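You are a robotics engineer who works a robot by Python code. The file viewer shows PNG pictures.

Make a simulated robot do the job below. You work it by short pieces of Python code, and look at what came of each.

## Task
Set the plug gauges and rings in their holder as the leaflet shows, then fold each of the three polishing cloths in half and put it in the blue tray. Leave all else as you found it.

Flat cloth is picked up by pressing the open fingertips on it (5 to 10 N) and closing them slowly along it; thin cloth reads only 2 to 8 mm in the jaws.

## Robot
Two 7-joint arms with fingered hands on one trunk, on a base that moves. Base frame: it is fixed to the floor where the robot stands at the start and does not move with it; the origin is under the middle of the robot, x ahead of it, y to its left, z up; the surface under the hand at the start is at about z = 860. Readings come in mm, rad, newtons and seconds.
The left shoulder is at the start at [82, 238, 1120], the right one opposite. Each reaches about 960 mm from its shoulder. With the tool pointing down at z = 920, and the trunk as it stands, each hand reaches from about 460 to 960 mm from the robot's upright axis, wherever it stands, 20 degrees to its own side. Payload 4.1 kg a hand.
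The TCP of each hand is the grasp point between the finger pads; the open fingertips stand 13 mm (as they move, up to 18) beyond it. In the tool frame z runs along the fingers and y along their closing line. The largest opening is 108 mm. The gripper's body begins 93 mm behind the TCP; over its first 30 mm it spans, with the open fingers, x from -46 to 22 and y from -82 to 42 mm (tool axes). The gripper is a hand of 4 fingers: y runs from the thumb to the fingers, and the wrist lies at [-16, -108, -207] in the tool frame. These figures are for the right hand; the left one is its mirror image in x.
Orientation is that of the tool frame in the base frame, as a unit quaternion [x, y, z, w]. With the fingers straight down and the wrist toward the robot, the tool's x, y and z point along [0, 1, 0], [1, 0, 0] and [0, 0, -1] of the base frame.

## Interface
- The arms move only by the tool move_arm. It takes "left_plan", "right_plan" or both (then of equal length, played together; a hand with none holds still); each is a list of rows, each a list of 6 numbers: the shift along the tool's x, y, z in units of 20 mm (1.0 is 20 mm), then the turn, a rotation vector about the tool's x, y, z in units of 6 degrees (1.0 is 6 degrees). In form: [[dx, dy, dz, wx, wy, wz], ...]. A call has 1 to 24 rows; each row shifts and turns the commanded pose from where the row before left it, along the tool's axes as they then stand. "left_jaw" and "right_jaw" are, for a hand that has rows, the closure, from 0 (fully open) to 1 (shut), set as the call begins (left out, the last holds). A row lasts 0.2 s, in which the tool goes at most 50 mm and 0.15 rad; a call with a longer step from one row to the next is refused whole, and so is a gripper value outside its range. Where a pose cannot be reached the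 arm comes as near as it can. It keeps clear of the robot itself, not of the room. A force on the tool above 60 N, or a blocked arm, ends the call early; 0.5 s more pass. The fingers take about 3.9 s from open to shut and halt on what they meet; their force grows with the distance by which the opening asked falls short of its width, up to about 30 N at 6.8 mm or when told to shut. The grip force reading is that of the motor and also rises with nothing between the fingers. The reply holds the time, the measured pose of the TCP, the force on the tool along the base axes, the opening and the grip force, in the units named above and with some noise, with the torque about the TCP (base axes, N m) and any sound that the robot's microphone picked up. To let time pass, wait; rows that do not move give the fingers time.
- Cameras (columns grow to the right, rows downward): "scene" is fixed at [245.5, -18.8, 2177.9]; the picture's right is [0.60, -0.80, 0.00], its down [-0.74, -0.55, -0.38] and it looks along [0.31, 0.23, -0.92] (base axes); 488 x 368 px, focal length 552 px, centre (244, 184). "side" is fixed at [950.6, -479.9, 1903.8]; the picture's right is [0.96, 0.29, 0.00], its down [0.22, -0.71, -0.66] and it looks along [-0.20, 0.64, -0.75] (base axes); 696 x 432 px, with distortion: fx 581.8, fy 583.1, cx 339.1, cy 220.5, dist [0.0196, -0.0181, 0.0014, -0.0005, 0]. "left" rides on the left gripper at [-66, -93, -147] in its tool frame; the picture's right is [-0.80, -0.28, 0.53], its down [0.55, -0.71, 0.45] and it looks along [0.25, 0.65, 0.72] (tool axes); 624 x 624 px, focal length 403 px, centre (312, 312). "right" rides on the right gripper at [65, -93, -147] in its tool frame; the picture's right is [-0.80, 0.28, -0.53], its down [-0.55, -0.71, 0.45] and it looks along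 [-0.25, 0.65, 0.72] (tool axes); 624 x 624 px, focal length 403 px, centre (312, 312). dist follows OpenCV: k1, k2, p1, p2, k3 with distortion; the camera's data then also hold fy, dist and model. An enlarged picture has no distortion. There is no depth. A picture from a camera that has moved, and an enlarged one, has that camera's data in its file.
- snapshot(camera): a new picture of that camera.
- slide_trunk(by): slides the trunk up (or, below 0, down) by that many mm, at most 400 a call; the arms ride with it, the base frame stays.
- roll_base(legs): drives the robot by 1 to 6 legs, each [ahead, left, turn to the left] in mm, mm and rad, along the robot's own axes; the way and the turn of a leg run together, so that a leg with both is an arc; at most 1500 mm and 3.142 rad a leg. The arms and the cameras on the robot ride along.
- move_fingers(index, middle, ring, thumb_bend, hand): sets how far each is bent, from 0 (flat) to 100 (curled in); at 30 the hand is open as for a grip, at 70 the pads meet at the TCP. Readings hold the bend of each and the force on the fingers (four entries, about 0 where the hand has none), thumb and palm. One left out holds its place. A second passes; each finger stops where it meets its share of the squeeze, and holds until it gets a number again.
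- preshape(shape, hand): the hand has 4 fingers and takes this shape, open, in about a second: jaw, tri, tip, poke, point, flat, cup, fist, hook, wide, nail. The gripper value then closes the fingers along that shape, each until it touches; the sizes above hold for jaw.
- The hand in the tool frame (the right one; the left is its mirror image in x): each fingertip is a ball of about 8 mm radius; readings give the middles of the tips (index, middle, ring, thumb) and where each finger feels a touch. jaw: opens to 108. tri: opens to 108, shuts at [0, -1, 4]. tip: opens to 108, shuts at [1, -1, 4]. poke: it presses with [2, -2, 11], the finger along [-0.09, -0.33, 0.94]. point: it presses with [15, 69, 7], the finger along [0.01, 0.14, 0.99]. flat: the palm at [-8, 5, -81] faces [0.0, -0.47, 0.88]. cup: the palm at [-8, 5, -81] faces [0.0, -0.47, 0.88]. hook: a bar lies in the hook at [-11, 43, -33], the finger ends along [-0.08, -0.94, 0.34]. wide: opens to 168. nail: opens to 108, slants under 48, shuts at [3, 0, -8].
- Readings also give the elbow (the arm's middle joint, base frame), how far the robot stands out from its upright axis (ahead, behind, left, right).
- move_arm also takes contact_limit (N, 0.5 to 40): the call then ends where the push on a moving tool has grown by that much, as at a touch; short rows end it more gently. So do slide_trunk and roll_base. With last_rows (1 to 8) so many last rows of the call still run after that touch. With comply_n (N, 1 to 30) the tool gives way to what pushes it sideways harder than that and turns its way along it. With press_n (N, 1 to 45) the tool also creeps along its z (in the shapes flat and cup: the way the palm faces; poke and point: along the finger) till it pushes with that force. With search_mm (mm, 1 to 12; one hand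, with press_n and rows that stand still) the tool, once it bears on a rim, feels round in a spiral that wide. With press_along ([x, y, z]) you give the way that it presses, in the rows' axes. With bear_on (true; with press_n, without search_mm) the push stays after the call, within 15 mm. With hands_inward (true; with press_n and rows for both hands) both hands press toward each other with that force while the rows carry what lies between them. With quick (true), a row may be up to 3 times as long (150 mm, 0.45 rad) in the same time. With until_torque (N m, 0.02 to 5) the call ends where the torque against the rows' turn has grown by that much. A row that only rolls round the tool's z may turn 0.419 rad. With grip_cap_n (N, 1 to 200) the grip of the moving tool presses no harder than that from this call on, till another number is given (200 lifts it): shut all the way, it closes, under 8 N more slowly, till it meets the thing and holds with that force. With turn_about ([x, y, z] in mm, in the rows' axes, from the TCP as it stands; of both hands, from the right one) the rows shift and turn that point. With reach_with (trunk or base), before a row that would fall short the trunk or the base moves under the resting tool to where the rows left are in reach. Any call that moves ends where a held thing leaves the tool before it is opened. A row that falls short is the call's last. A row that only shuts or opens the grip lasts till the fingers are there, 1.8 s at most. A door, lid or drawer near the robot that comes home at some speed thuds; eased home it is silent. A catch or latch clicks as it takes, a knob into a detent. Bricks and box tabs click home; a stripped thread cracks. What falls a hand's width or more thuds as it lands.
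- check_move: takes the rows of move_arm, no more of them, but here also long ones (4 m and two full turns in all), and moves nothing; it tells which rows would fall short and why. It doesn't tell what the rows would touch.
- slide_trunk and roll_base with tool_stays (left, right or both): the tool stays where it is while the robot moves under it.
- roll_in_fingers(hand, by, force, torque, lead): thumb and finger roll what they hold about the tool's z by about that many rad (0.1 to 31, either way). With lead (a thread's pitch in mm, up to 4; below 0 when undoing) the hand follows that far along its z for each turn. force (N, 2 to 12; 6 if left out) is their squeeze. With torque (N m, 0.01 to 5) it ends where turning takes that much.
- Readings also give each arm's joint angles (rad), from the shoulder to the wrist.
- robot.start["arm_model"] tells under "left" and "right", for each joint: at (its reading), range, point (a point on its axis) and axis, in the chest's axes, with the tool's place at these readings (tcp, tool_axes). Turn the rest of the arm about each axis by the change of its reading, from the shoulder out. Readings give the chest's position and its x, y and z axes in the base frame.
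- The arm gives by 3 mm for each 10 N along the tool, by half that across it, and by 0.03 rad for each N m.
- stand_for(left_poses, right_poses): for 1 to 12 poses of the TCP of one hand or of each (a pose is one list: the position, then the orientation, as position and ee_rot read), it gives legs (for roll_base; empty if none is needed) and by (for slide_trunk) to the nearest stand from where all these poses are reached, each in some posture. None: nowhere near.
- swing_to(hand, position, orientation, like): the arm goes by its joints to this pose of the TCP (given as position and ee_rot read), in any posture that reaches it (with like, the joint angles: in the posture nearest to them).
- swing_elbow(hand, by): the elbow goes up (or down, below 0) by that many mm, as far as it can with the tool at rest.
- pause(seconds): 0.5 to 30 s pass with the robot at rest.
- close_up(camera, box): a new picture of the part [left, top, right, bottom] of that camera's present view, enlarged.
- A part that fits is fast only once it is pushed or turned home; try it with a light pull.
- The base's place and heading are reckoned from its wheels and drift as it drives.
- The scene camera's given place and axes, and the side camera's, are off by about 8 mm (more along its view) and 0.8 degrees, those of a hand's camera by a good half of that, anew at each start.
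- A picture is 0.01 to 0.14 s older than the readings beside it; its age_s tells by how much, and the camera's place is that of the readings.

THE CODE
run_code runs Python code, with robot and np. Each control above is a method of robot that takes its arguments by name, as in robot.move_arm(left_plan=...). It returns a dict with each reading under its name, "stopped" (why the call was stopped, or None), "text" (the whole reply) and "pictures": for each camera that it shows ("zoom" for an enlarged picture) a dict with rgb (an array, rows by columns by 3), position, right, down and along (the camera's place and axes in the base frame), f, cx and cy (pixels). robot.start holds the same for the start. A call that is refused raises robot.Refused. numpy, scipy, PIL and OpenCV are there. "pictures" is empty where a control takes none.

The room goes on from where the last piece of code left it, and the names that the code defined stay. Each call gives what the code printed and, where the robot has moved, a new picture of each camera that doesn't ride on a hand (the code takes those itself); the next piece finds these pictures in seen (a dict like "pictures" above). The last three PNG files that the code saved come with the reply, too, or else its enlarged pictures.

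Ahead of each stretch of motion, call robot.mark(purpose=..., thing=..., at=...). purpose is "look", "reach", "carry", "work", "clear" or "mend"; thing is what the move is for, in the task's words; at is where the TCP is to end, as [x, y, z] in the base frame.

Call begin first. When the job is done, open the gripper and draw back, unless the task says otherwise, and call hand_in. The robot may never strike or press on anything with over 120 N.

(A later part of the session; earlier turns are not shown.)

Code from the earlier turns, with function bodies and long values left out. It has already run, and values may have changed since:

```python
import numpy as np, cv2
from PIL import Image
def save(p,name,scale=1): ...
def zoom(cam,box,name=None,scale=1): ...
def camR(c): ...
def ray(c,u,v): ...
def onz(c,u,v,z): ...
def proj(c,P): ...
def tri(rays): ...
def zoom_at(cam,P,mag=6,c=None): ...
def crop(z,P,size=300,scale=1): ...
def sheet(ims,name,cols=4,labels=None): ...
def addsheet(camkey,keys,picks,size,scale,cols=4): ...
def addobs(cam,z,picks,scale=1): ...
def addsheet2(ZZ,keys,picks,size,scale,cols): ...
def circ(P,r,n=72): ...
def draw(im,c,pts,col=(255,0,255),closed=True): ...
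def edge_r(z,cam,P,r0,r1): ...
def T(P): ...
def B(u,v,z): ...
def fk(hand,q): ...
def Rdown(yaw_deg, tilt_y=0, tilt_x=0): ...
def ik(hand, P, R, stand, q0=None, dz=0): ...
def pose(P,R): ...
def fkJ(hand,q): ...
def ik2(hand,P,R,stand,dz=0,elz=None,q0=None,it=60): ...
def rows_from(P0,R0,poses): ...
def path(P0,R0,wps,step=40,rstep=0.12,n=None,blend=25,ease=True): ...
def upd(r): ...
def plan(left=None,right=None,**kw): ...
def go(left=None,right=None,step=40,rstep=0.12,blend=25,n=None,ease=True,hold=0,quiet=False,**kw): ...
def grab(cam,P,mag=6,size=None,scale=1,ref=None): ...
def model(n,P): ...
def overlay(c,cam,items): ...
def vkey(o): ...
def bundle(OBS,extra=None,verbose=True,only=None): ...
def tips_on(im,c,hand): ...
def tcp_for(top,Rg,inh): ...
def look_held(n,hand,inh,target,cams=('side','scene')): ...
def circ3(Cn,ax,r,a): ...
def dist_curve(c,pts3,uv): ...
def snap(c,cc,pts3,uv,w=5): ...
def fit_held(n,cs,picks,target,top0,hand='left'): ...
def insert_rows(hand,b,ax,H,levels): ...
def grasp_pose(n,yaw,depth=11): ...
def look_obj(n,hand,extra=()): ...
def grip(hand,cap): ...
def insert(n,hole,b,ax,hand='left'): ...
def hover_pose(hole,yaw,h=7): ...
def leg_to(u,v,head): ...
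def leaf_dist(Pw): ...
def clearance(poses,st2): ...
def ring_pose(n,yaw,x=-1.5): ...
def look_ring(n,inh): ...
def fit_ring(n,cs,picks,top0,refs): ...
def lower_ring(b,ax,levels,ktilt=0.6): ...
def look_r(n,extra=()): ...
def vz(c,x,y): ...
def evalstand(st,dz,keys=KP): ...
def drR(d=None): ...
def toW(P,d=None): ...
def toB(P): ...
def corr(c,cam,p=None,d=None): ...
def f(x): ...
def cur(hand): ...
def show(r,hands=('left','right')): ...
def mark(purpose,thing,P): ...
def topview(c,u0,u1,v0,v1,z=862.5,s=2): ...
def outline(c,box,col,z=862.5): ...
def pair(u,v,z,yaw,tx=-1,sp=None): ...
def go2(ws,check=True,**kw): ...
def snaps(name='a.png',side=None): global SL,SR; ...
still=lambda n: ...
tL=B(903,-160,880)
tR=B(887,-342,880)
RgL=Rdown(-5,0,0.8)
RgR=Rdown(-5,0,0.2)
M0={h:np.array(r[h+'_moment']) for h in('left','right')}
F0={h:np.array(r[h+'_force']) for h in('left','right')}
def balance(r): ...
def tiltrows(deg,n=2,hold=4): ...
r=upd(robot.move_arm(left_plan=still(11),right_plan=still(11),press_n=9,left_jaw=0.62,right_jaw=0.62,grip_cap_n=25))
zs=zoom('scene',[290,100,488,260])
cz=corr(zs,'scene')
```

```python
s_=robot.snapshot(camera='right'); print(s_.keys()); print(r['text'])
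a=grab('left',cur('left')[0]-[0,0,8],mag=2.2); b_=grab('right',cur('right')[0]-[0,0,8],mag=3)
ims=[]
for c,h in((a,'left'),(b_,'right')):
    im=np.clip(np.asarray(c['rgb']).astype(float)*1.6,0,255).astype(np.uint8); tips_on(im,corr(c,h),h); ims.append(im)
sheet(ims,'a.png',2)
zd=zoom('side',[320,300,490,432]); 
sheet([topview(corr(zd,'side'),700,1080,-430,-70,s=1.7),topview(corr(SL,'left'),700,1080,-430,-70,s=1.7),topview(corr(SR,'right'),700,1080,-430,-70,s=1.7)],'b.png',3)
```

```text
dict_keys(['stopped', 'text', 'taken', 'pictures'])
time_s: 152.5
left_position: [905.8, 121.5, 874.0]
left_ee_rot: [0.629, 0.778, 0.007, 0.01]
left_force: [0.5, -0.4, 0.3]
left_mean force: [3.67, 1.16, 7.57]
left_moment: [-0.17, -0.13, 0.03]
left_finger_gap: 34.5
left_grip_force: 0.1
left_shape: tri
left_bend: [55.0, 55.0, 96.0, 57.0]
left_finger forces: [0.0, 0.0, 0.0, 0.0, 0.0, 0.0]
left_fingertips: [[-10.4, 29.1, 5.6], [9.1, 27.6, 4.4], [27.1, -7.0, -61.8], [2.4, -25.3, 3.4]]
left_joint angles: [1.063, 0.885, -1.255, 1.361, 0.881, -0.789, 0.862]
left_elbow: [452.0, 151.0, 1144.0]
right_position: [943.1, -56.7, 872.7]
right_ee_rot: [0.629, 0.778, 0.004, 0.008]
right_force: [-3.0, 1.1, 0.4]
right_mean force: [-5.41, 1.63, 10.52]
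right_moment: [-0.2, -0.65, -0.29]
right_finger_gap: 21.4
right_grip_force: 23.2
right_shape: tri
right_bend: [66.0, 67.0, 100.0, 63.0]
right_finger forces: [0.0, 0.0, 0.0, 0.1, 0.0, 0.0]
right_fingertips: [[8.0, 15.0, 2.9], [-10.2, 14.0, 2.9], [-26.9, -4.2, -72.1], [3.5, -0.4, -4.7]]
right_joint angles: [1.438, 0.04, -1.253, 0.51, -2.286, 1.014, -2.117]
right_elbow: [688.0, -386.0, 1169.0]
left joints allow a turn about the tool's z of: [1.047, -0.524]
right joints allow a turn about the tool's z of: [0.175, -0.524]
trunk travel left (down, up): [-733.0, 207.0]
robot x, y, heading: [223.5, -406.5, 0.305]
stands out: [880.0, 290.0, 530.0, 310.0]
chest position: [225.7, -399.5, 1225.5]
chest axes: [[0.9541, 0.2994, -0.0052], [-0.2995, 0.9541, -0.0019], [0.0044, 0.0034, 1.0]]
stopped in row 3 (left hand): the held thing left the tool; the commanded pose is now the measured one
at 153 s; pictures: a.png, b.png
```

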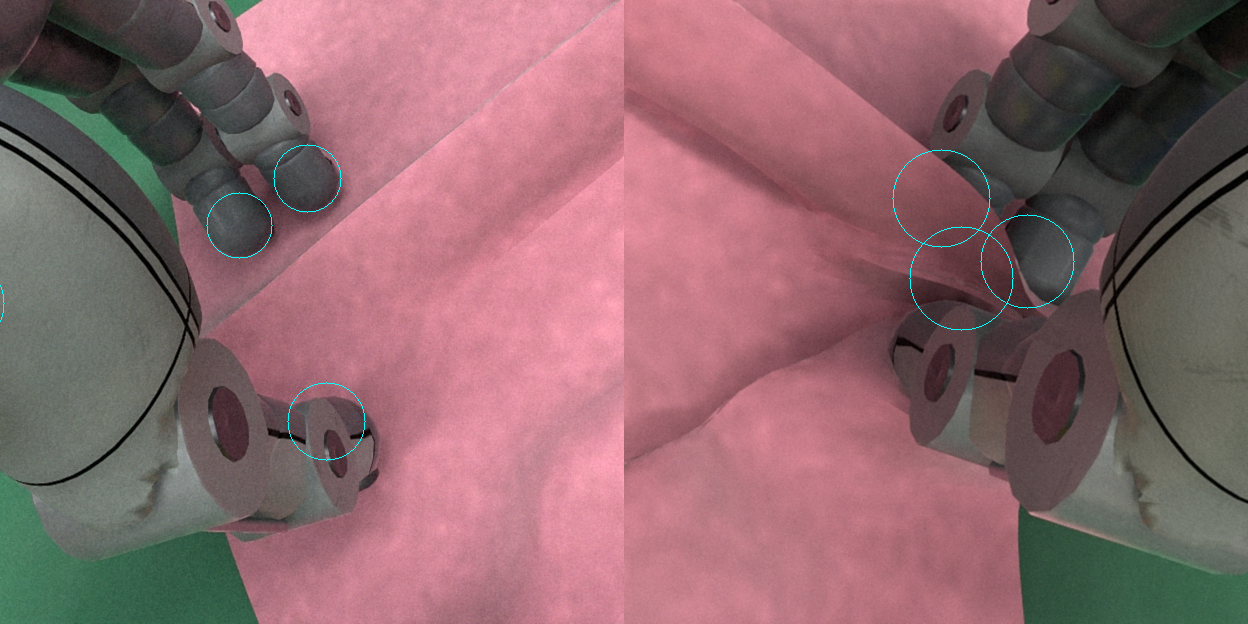

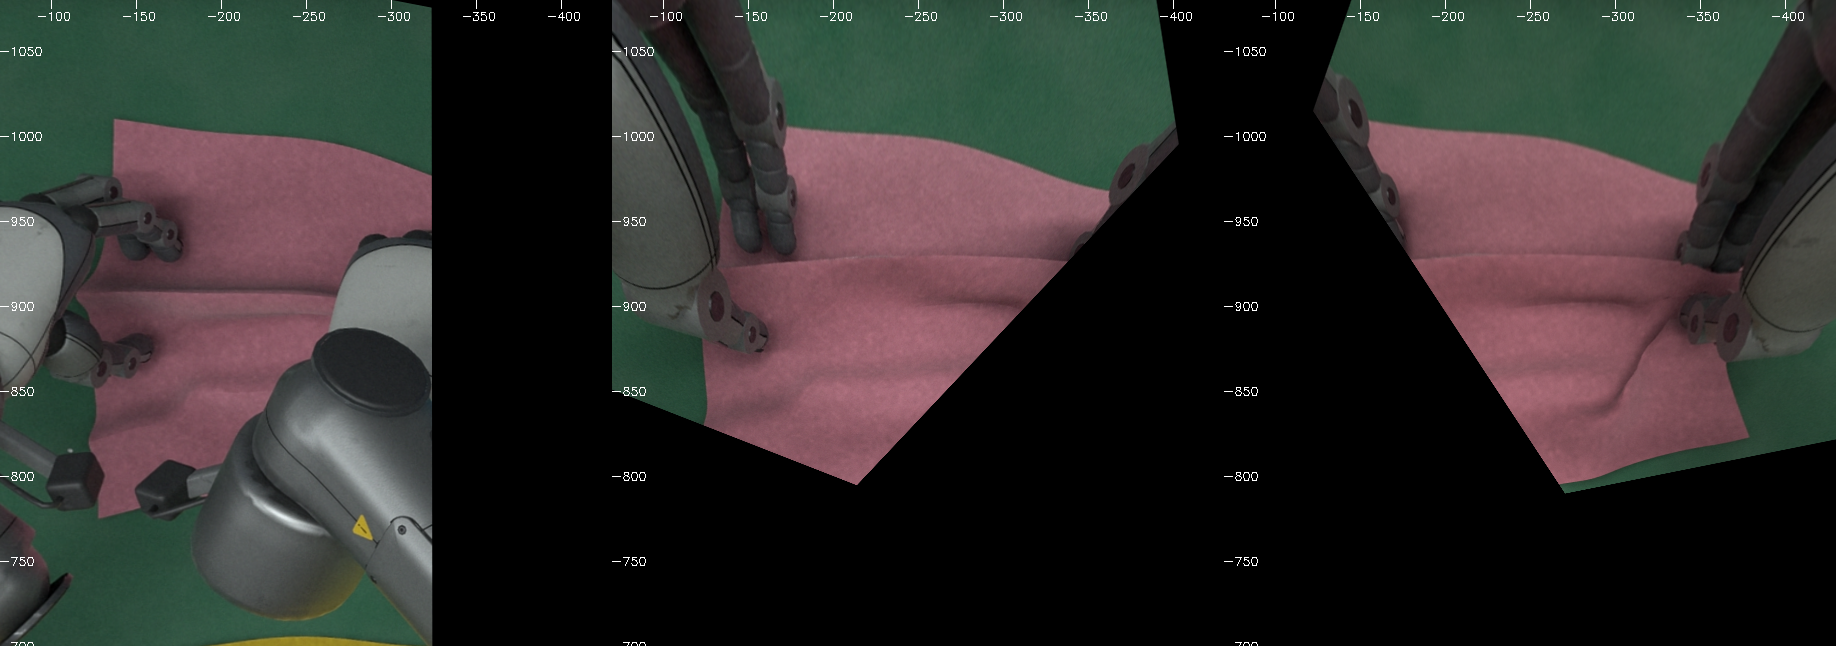

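```python
PL,RL=cur('left'); PR,RR=cur('right')
mark('mend','pink polishing cloth',B(838,-345,915))
r=upd(robot.move_arm(left_plan=still(5),right_plan=still(5),left_jaw=0.53,right_jaw=0.53,grip_cap_n=6)); show(r)
PL,RL=cur('left'); PR,RR=cur('right')
r=go(left=[(PL+[0,0,42],None),(B(806,-158,915),Rdown(0,0,-1))],right=[(PR+[0,0,48],None),(B(836,-345,918),Rdown(5,0,-1))],step=22,blend=15)
print(r['left_fingertips'],r['right_fingertips'])
def views(box,name='b.png',s=1.7,cams=('scene','left','right'),z=862.5):
    global CZ
    ims=[]
    for c in cams:
        if c=='scene': CZ=corr(zoom('scene',[270,100,488,368]),'scene'); ims.append(topview(CZ,*box,s=s,z=z))
        elif c=='side': ims.append(topview(corr(zoom('side',[140,280,500,432]),'side'),*box,s=s,z=z))
        else: ims.append(topview(corr(SL if c=='left' else SR,c),*box,s=s,z=z))
    sheet(ims,name,len(ims))
snaps(); views((700,1080,-430,-70))
```

```text
t 155.6 stopped None
left T [ 905.8 -160.3  873.8] rot(u,v,z) [-0.3 -1.1 -5.2] F [0.0, -0.5, 1.1] gap 50.6 grip 0.1 ff [0.0, 0.1, 0.0, 0.0, 0.0, 0.0] elbowT [ 482.3    2.1 1144. ]
right T [ 888.8 -341.8  873.7] rot(u,v,z) [-0.4 -0.8 -5.2] F [0.2, 2.9, 3.3] gap 48.5 grip 0.1 ff [0.0, 0.0, 0.1, 0.1, 0.0, 0.0] elbowT [ 547.  -579.6 1170. ]
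t 158.4 stopped None
left T [ 806.8 -159.   913.8] rot(u,v,z) [ 0.3 -1.2 -0.1] F [0.2, -0.4, 0.9] gap 49.7 grip 0.0 ff [0.0, 0.0, 0.1, 0.0, 0.0, 0.0] elbowT [ 425.7   69.  1164. ]
right T [ 834.4 -346.   916.9] rot(u,v,z) [ 0.1 -1.3  4.8] F [-1.9, 0.1, 1.5] gap 50.6 grip 0.2 ff [0.0, 0.0, 0.1, 0.0, 0.0, 0.0] elbowT [ 566.9 -663.3 1195. ]
[[-11.1, 31.4, 5.1], [8.8, 32.7, 4.4], [26.4, -8.5, -59.9], [3.1, -34.4, 2.7]] [[8.4, 32.4, 4.6], [-9.2, 32.8, 3.8], [-26.4, -7.9, -60.6], [-2.8, -34.0, 3.2]]
at 158 s; pictures: scene, side, a.png, b.png
```

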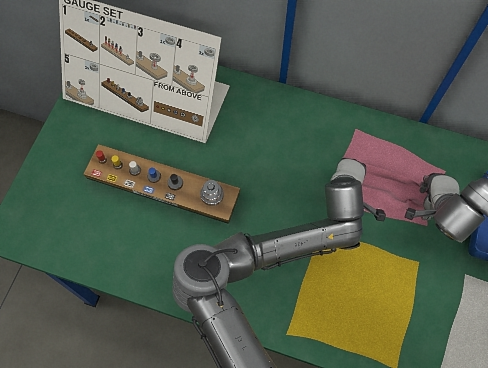

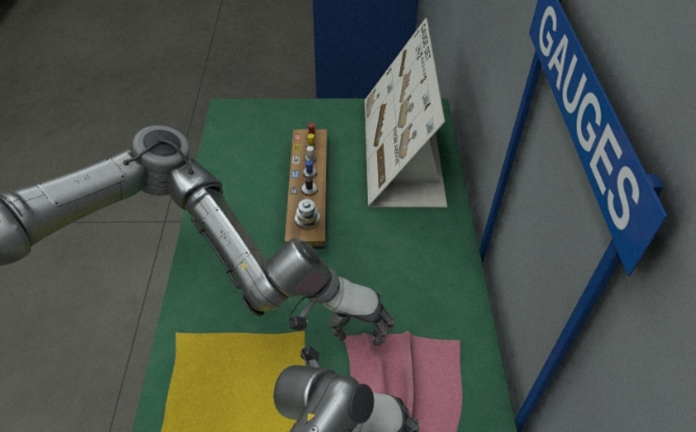

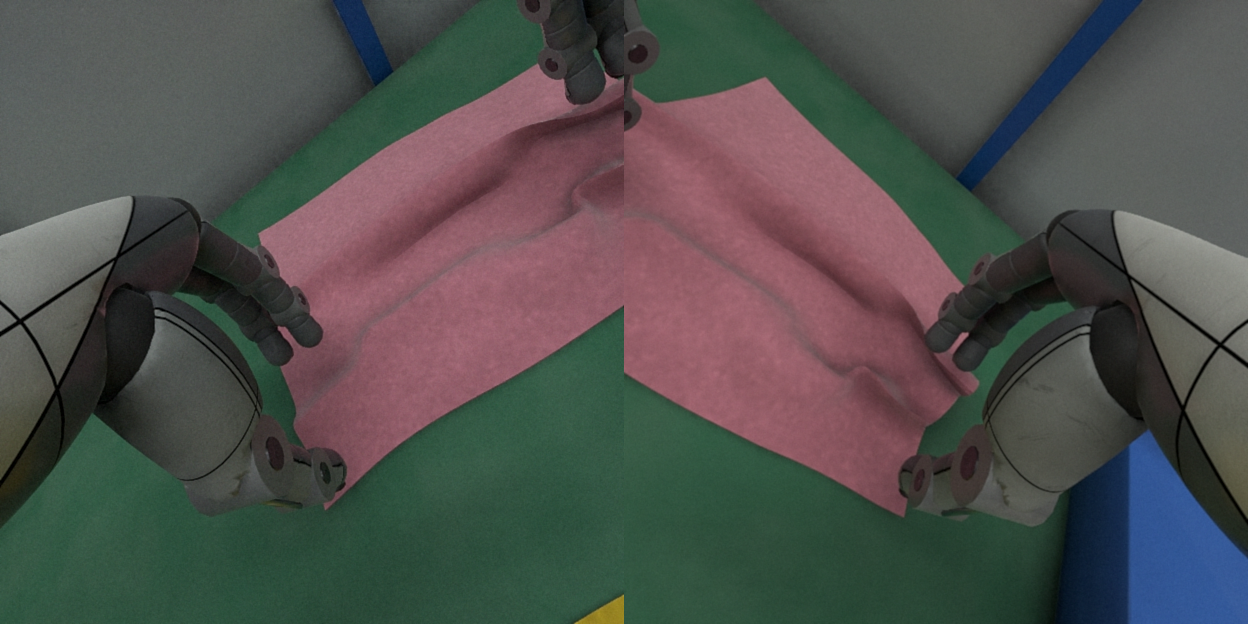

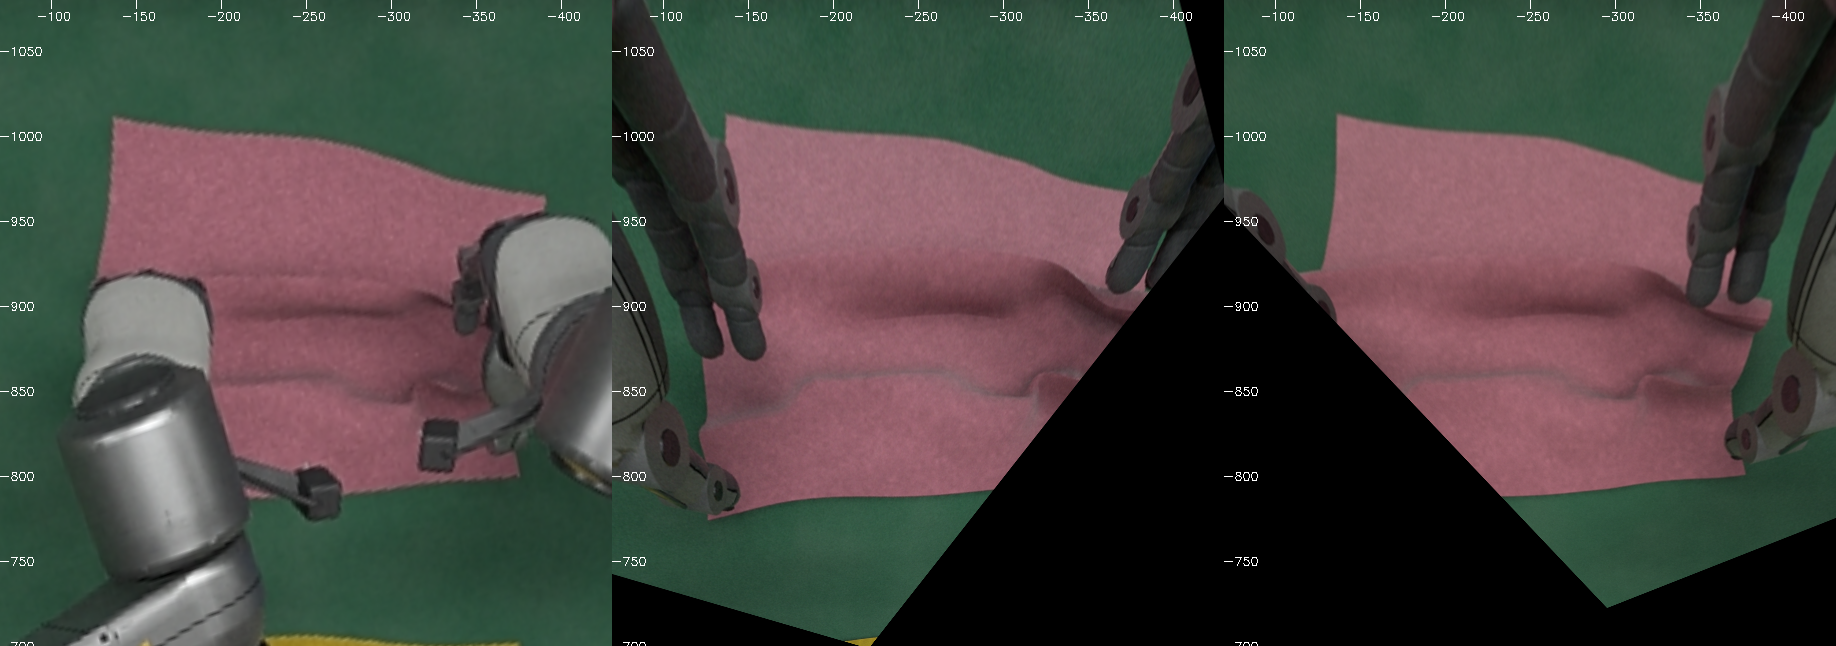

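```python
tL=B(803,-156,879); tR=B(820,-346,879); Rg=Rdown(5,0,-1.1)
mark('reach','pink polishing cloth',tR)
r=go(left=[(tL+[0,0,18],Rg),(tL,Rg)],right=[(tR+[0,0,18],Rg),(tR,Rg)],step=13,blend=8)
M0={h:np.array(r[h+'_moment']) for h in('left','right')}; F0={h:np.array(r[h+'_force']) for h in('left','right')}
mark('work','pink polishing cloth',tR-[0,0,6])
r=upd(robot.move_arm(left_plan=still(9),right_plan=still(9),press_n=7)); show(r); balance(r)
snaps()
```

```text
t 159.8 stopped None
left T [ 802.6 -156.2  879.6] rot(u,v,z) [-0.3 -1.1  5.1] F [0.0, 0.4, 0.1] gap 49.7 grip 0.0 ff [0.0, 0.0, 0.1, 0.0, 0.1, 0.1] elbowT [ 423.    63.6 1139. ]
right T [ 819.9 -346.1  879. ] rot(u,v,z) [-0.1 -0.8  5.3] F [-2.8, 0.3, -0.5] gap 50.6 grip 0.1 ff [0.1, 0.0, 0.0, 0.0, 0.0, 0.0] elbowT [ 564.1 -662.4 1176. ]
t 162.1 stopped None
left T [ 802.8 -156.3  873.4] rot(u,v,z) [-0.4 -1.   5.1] F [-1.8, 0.2, 7.1] gap 50.4 grip 0.1 ff [0.0, 0.0, 0.0, 0.0, 5.4, 0.0] elbowT [ 423.3   61.4 1135. ]
right T [ 820.  -345.5  873.1] rot(u,v,z) [ 0.  -1.   5.5] F [-0.5, 1.9, 5.3] gap 51.3 grip 0.1 ff [0.0, 0.0, 0.1, 0.1, 0.1, 0.0] elbowT [ 563.4 -661.2 1172. ]
left dF [-1.8 -0.2  7. ] dM [-0.0, 0.06, -0.18] centre of push (u) -9 [[-11.1, 31.4, 5.1], [8.8, 32.7, 4.4], [26.4, -8.5, -59.9], [3.1, -34.4, 2.7]] [None, None, None, [-1.0, -38.3, 12.5]]
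right dF [2.3 1.6 5.8] dM [-0.25, 0.16, 0.17] centre of push (u) -28 [[9.2, 32.9, 3.7], [-10.1, 33.0, 4.1], [-26.4, -7.9, -60.6], [-3.1, -32.7, 1.6]] None
at 162 s; pictures: scene, side, a.png
```

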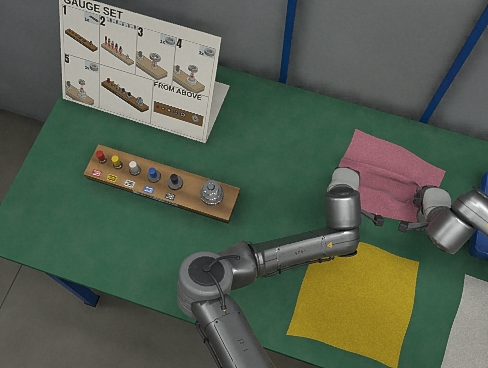

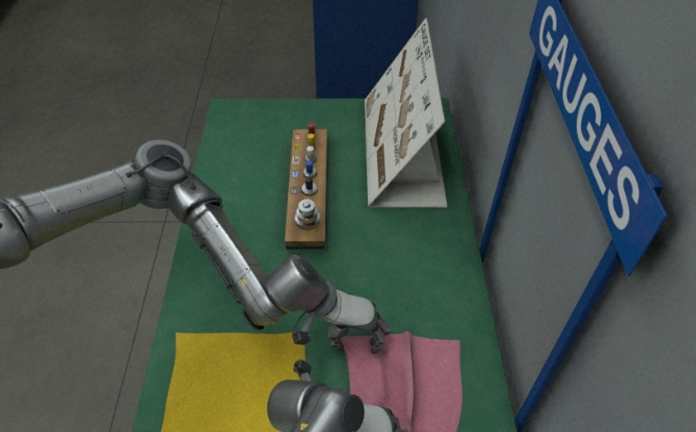

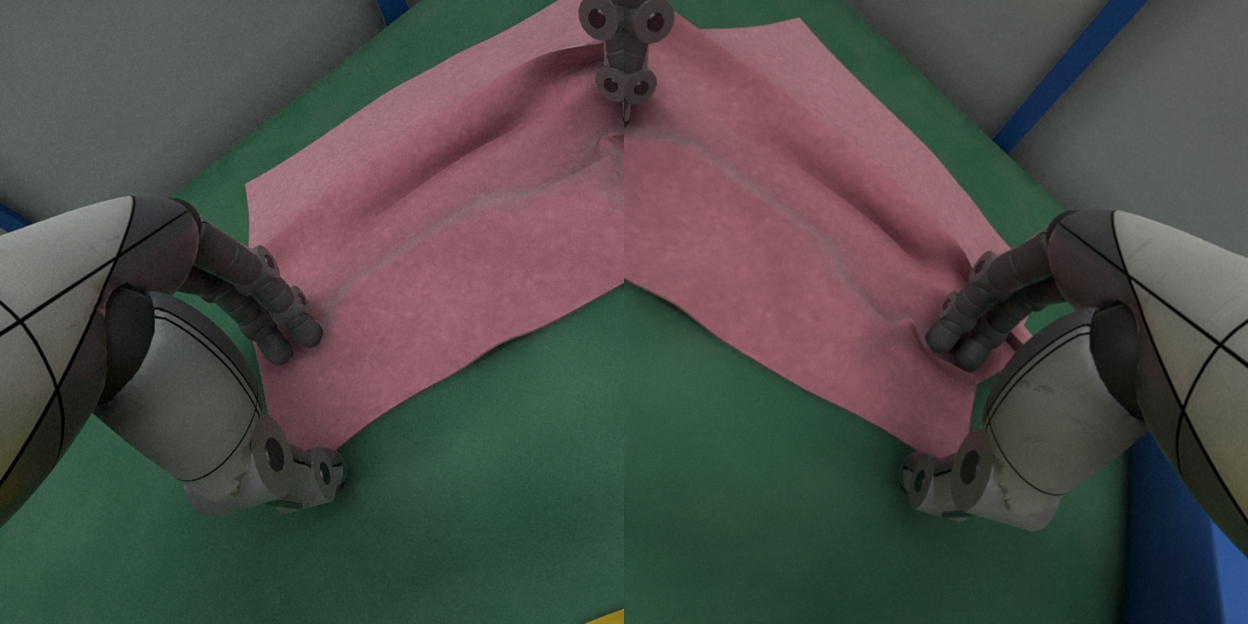

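```python
r=upd(robot.move_arm(left_plan=tiltrows(0.4),right_plan=tiltrows(-0.5),press_n=7.5)); show(r); balance(r)
```

```text
t 163.7 stopped None
left T [ 803.  -156.3  873.3] rot(u,v,z) [-0.1 -0.9  4.9] F [-0.7, 1.4, 7.7] gap 50.6 grip 0.1 ff [0.0, 0.1, 0.0, 0.0, 4.8, 0.1] elbowT [ 424.3   61.1 1135. ]
right T [ 819.8 -345.6  873.6] rot(u,v,z) [ 0.1 -1.1  5.5] F [1.1, 0.7, 7.6] gap 49.9 grip 0.0 ff [0.0, 0.0, 0.1, 0.0, 7.0, 0.0] elbowT [ 563.4 -661.2 1172. ]
left dF [-0.7  1.   7.6] dM [-0.01, -0.16, -0.34] centre of push (u) 20 [[-10.1, 33.6, 3.9], [8.8, 32.7, 4.4], [26.4, -8.5, -59.9], [2.8, -32.8, 3.2]] [None, None, None, [-1.4, -36.9, 13.3]]
right dF [3.9 0.4 8.1] dM [-0.09, 0.43, 0.14] centre of push (u) -54 [[9.0, 32.6, 4.6], [-10.1, 33.0, 4.1], [-26.4, -7.9, -60.6], [-3.0, -32.1, 3.0]] [None, None, None, [1.5, -36.8, 12.8]]
at 164 s; pictures: scene, side
```

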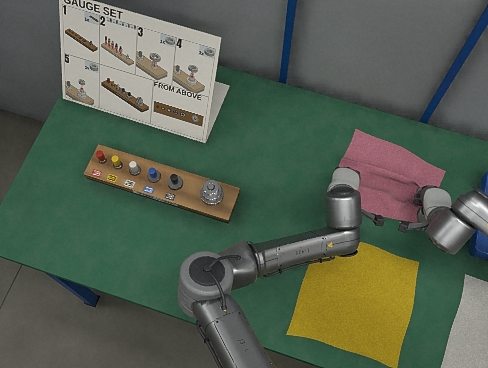

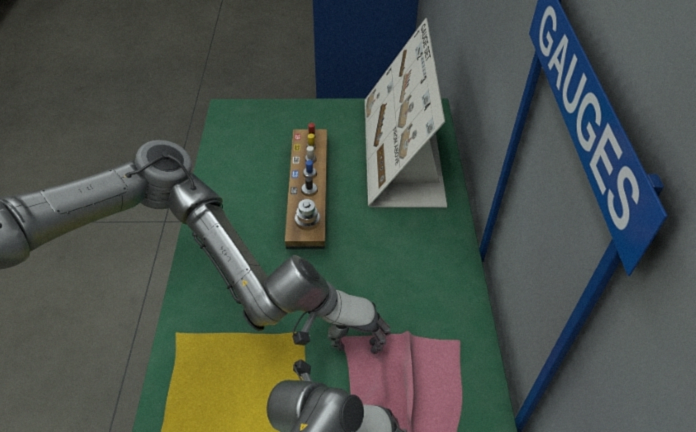

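```python
r=upd(robot.move_arm(left_plan=tiltrows(0.1,1,17),right_plan=tiltrows(0.3,1,17),press_n=7,left_jaw=1.0,right_jaw=1.0,grip_cap_n=7)); show(r); balance(r)
def tipviews(name='a.png',mag=2.6,gain=1.5):
    ims=[]
    for h in('left','right'):
        c=grab(h,cur(h)[0]-[0,0,8],mag=mag); im=np.clip(np.asarray(c['rgb']).astype(float)*gain,0,255).astype(np.uint8); tips_on(im,corr(c,h),h); ims.append(im)
    sheet(ims,name,2)
tipviews(); snaps('b.png')
```

```text
t 167.9 stopped None
left T [ 803.2 -156.2  872.4] rot(u,v,z) [-0.1 -1.   4.9] F [1.4, 0.9, 4.7] gap 29.4 grip 7.4 ff [0.0, 0.1, 0.0, 0.0, 0.0, 0.0] elbowT [ 424.3   61.1 1134. ]
right T [ 819.4 -345.6  873.8] rot(u,v,z) [ 0.1 -1.1  4.9] F [-2.8, 0.6, 6.1] gap 0.0 grip 7.7 ff [0.0, 0.0, 0.0, 0.0, 3.5, 0.0] elbowT [ 563.4 -661.2 1173. ]
left dF [1.4 0.5 4.6] dM [0.09, -0.3, -0.14] centre of push (u) 65 [[-8.3, 22.7, 2.7], [8.7, 30.0, 3.7], [26.2, -7.2, -69.8], [-1.2, -9.6, 0.3]] None
right dF [0.  0.3 6.6] dM [-0.28, 0.05, -0.08] centre of push (u) -8 [[8.9, 12.5, 4.2], [-9.9, 8.0, 4.3], [-27.5, -5.8, -70.0], [1.5, -7.0, 4.0]] [None, None, None, [4.8, -10.4, 14.4]]
at 168 s; pictures: scene, side, a.png, b.png
```

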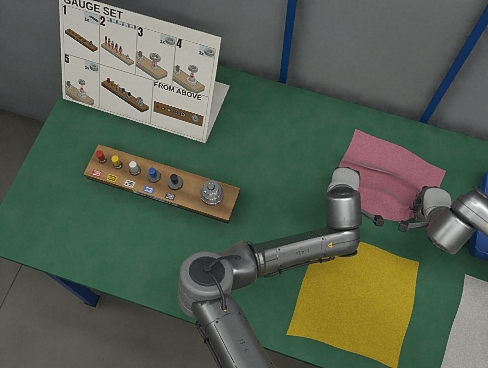

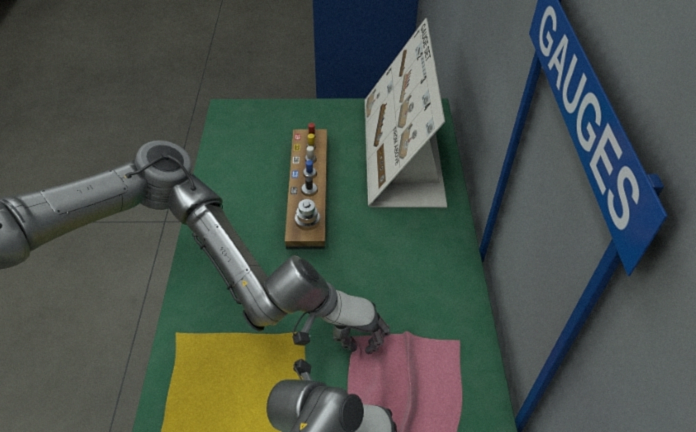

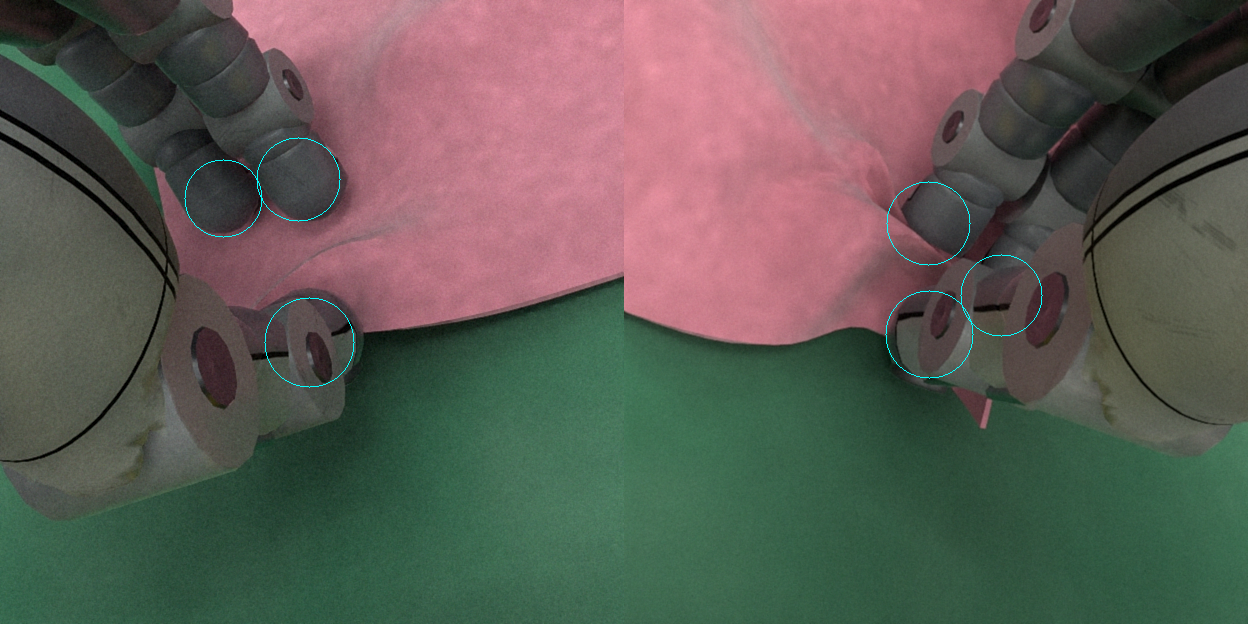

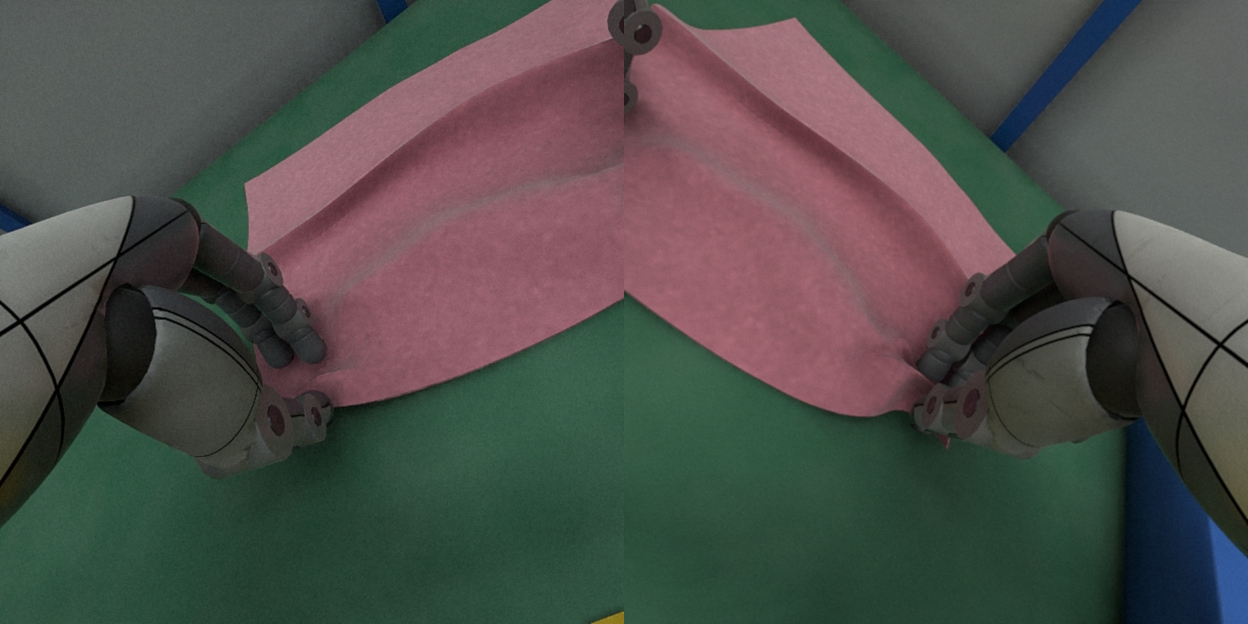

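```python
r=upd(robot.move_arm(left_plan=still(9),right_plan=still(9),press_n=5,left_jaw=1.0,right_jaw=1.0,grip_cap_n=14)); show(r); balance(r)
tipviews(); snaps('b.png')
```

```text
t 170.2 stopped None
left T [ 803.6 -155.9  872.8] rot(u,v,z) [-0.2 -1.   5.1] F [0.6, 1.4, 5.9] gap 15.4 grip 14.5 ff [0.0, 0.0, 0.0, 0.0, 0.1, 0.1] elbowT [ 424.3   61.1 1134. ]
right T [ 819.3 -345.8  873.9] rot(u,v,z) [ 0.1 -1.1  4.9] F [-2.6, 1.4, 3.4] gap 0.0 grip 13.7 ff [0.1, 0.0, 0.1, 0.0, 0.2, 0.1] elbowT [ 563.4 -661.2 1173. ]
left dF [0.6 1.  5.8] dM [-0.01, -0.36, -0.14] centre of push (u) 63 [[-9.3, 17.5, 4.3], [9.0, 18.4, 2.1], [26.7, -5.3, -70.7], [-3.4, 1.0, -1.3]] None
right dF [0.2 1.1 3.9] dM [-0.28, -0.01, -0.1] centre of push (u) 2 [[9.2, 12.3, 2.7], [-8.8, 8.5, 4.0], [-26.9, -4.0, -71.2], [0.7, -4.8, 4.0]] None
at 170 s; pictures: scene, side, a.png, b.png
```

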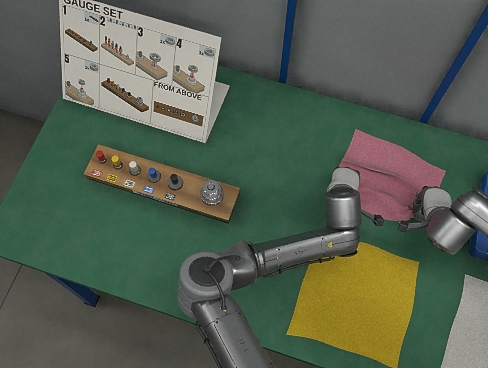

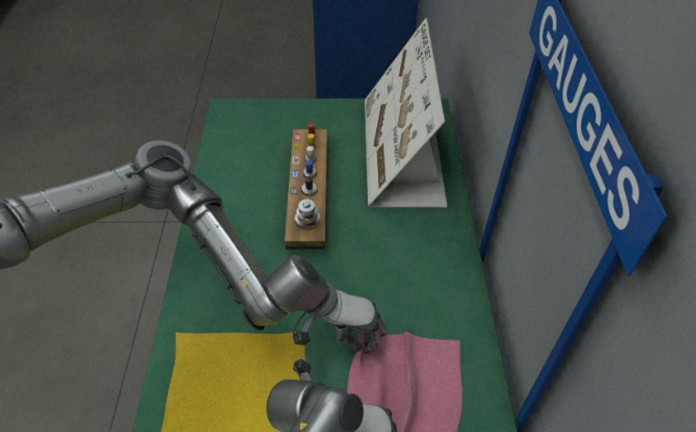

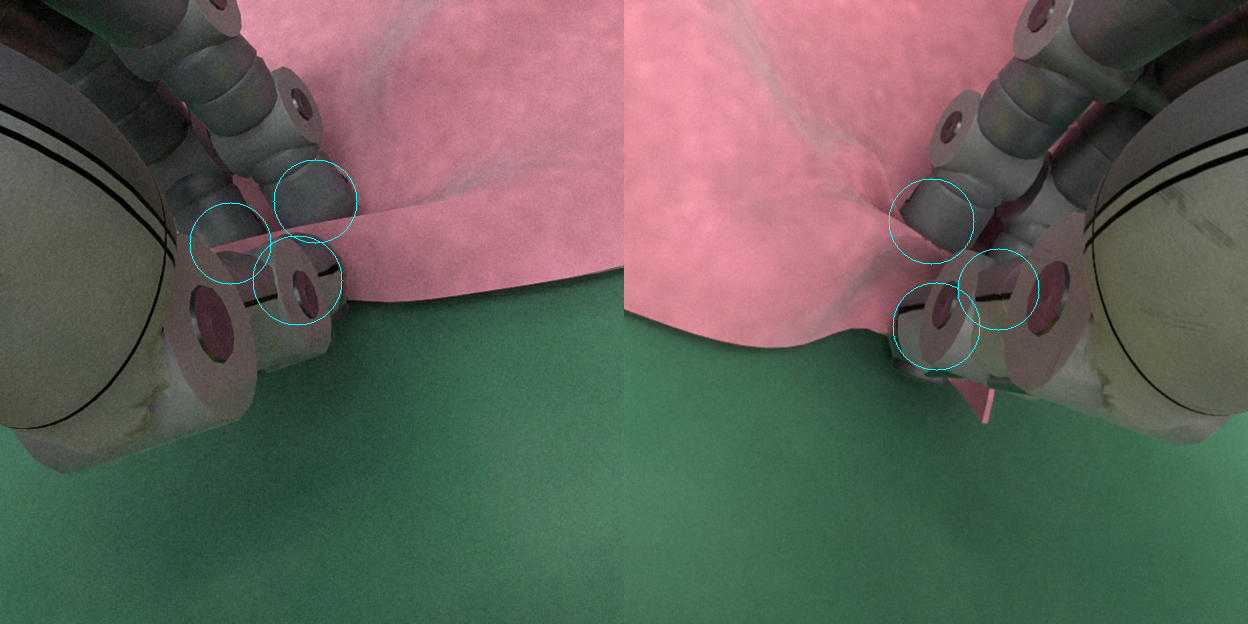

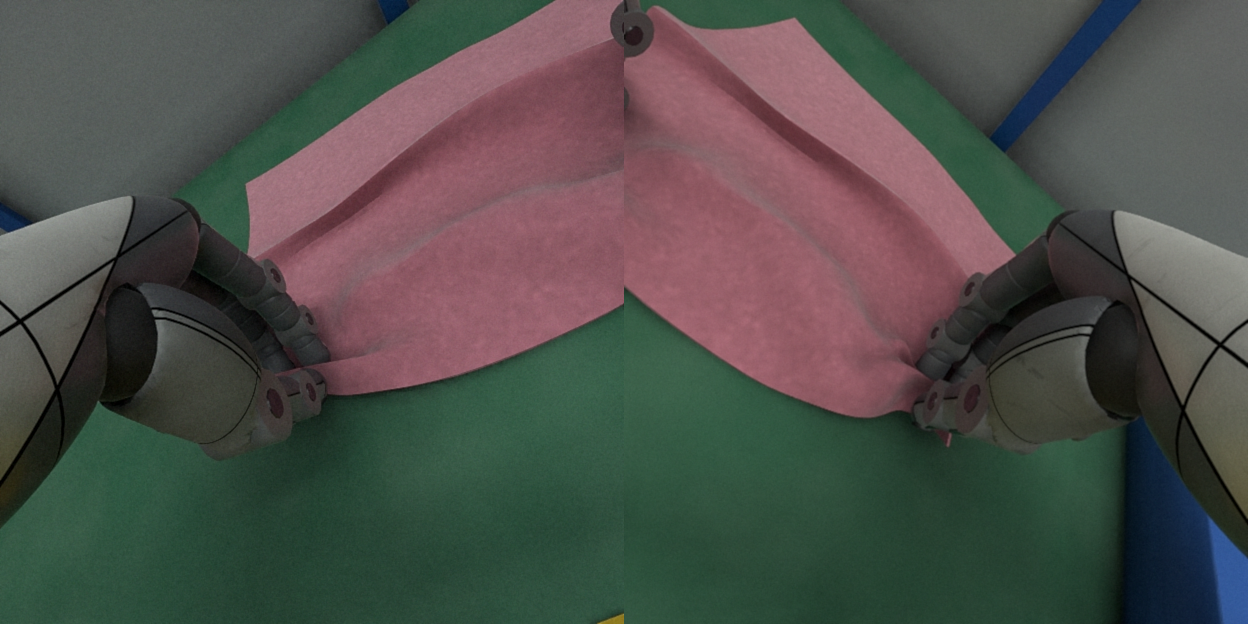

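```python
PL,RL=cur('left'); PR,RR=cur('right')
mark('work','pink polishing cloth',B(870,-345,880))
r=go(left=[(PL+[0,0,15],None),(B(790,-156,935),None)],right=[(PR+[0,0,15],None),(B(803,-345,935),None)],step=12,blend=8)
print(r['left_fingertips'],r['right_fingertips'])
tipviews(); snaps('b.png'); zoom('side',[270,290,490,432],'c.png',1.5)
```

```text
t 172.8 stopped None
left T [ 790.2 -156.2  930.8] rot(u,v,z) [-0.2 -0.5  5.1] F [0.6, 0.7, 0.0] gap 10.1 grip 13.9 ff [0.0, 0.0, 0.0, 0.1, 0.0, 0.1] elbowT [ 418.3   75.5 1166. ]
right T [ 804.6 -345.3  930.2] rot(u,v,z) [ 0.1 -1.1  4.9] F [-1.4, 1.2, -1.1] gap 0.0 grip 14.0 ff [0.1, 0.1, 0.0, 0.0, 0.0, 0.0] elbowT [ 569.1 -676.5 1209. ]
[[-9.4, 17.0, 4.4], [9.8, 17.1, 1.9], [26.7, -5.3, -70.7], [-3.0, 0.8, 0.2]] [[9.2, 12.3, 2.7], [-8.8, 8.5, 4.0], [-26.9, -4.0, -71.2], [1.8, -5.0, 4.2]]
at 173 s; pictures: scene, side, a.png, b.png, c.png
```

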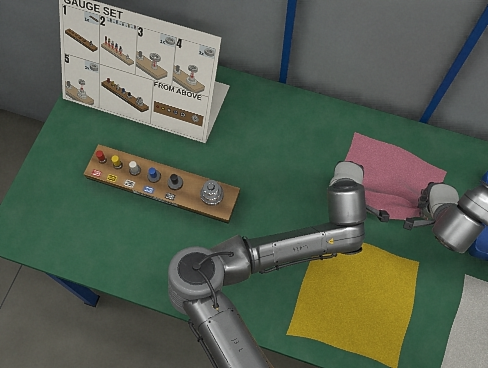

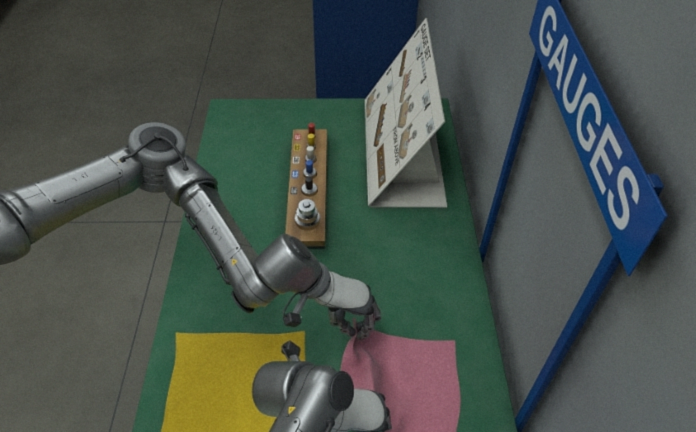

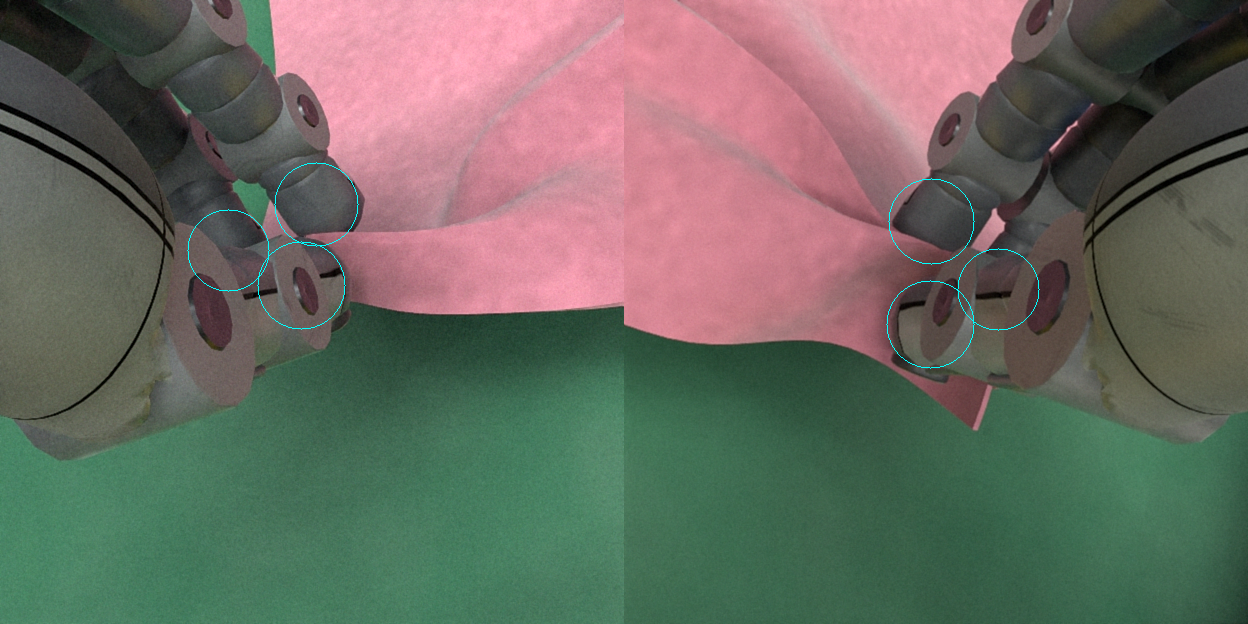

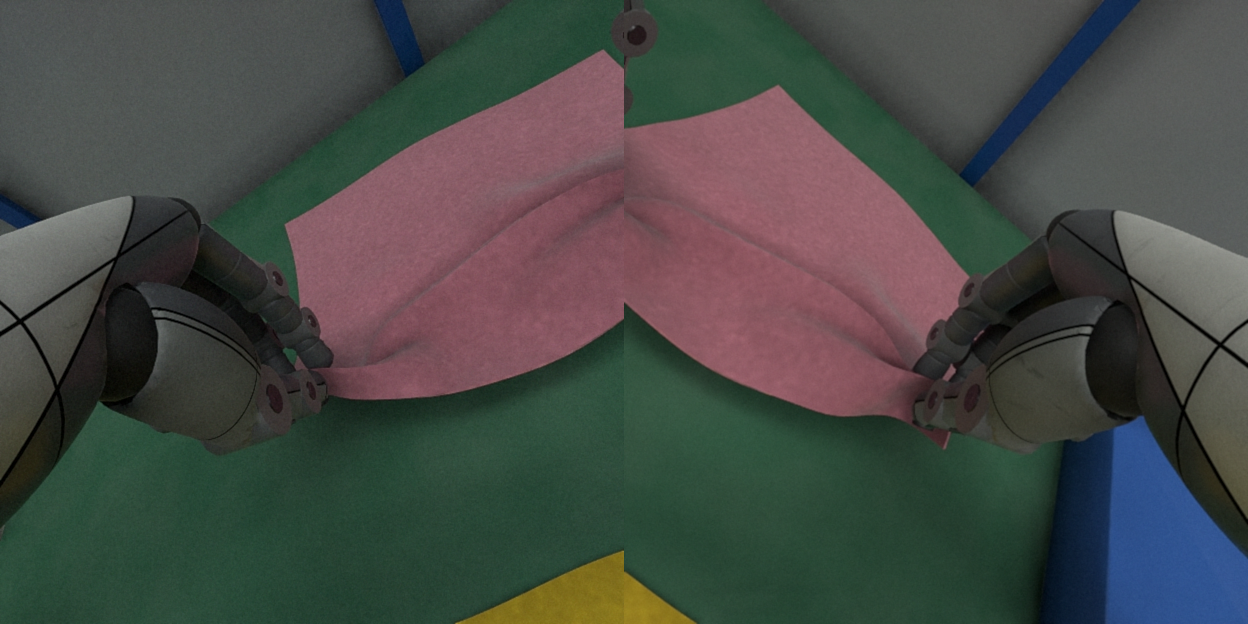

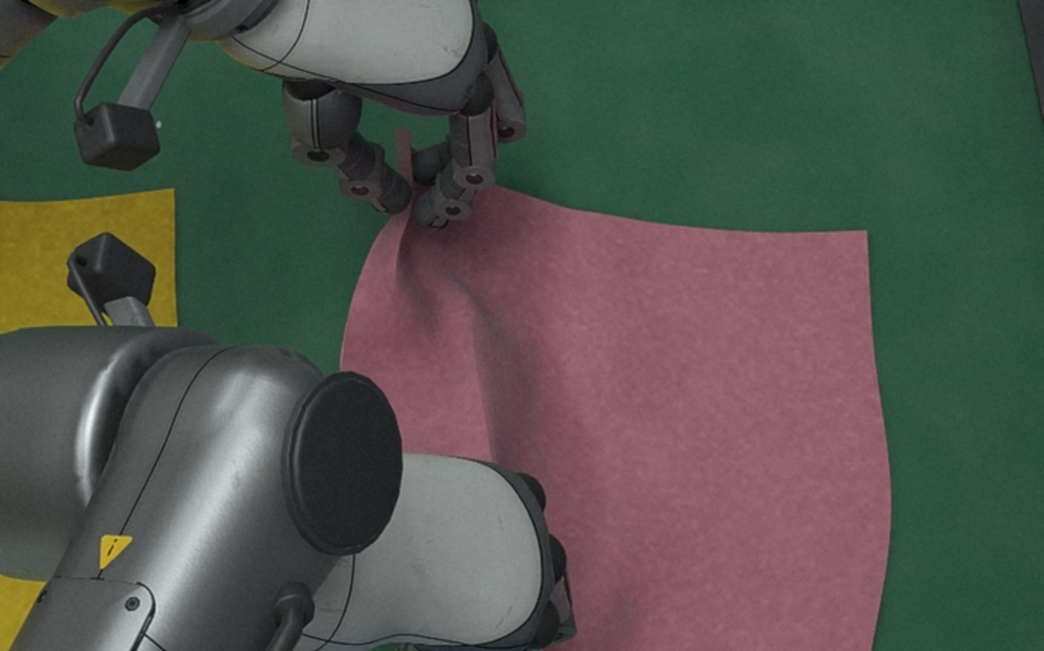

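```python
Rg=Rdown(3,0,-1)
r=go(left=[(B(716,-155,958),Rg)],right=[(B(728,-346,958),Rg)],step=18)
snaps(); views((640,1000,-430,-70),cams=('scene','left','right'))
```

```text
t 174.8 stopped None
left T [ 715.4 -154.9  957.5] rot(u,v,z) [-0.3 -0.9  3.3] F [0.8, 0.4, 0.6] gap 10.1 grip 14.0 ff [0.0, 0.1, 0.0, 0.0, 0.0, 0.1] elbowT [ 373.7  110.4 1194. ]
right T [ 727.  -346.3  958.1] rot(u,v,z) [ 0.1 -1.1  3. ] F [-0.8, 0.8, -0.3] gap 0.0 grip 14.3 ff [0.1, 0.0, 0.0, 0.0, 0.0, 0.0] elbowT [ 571.3 -696.1 1228. ]
at 175 s; pictures: scene, side, a.png, b.png
```

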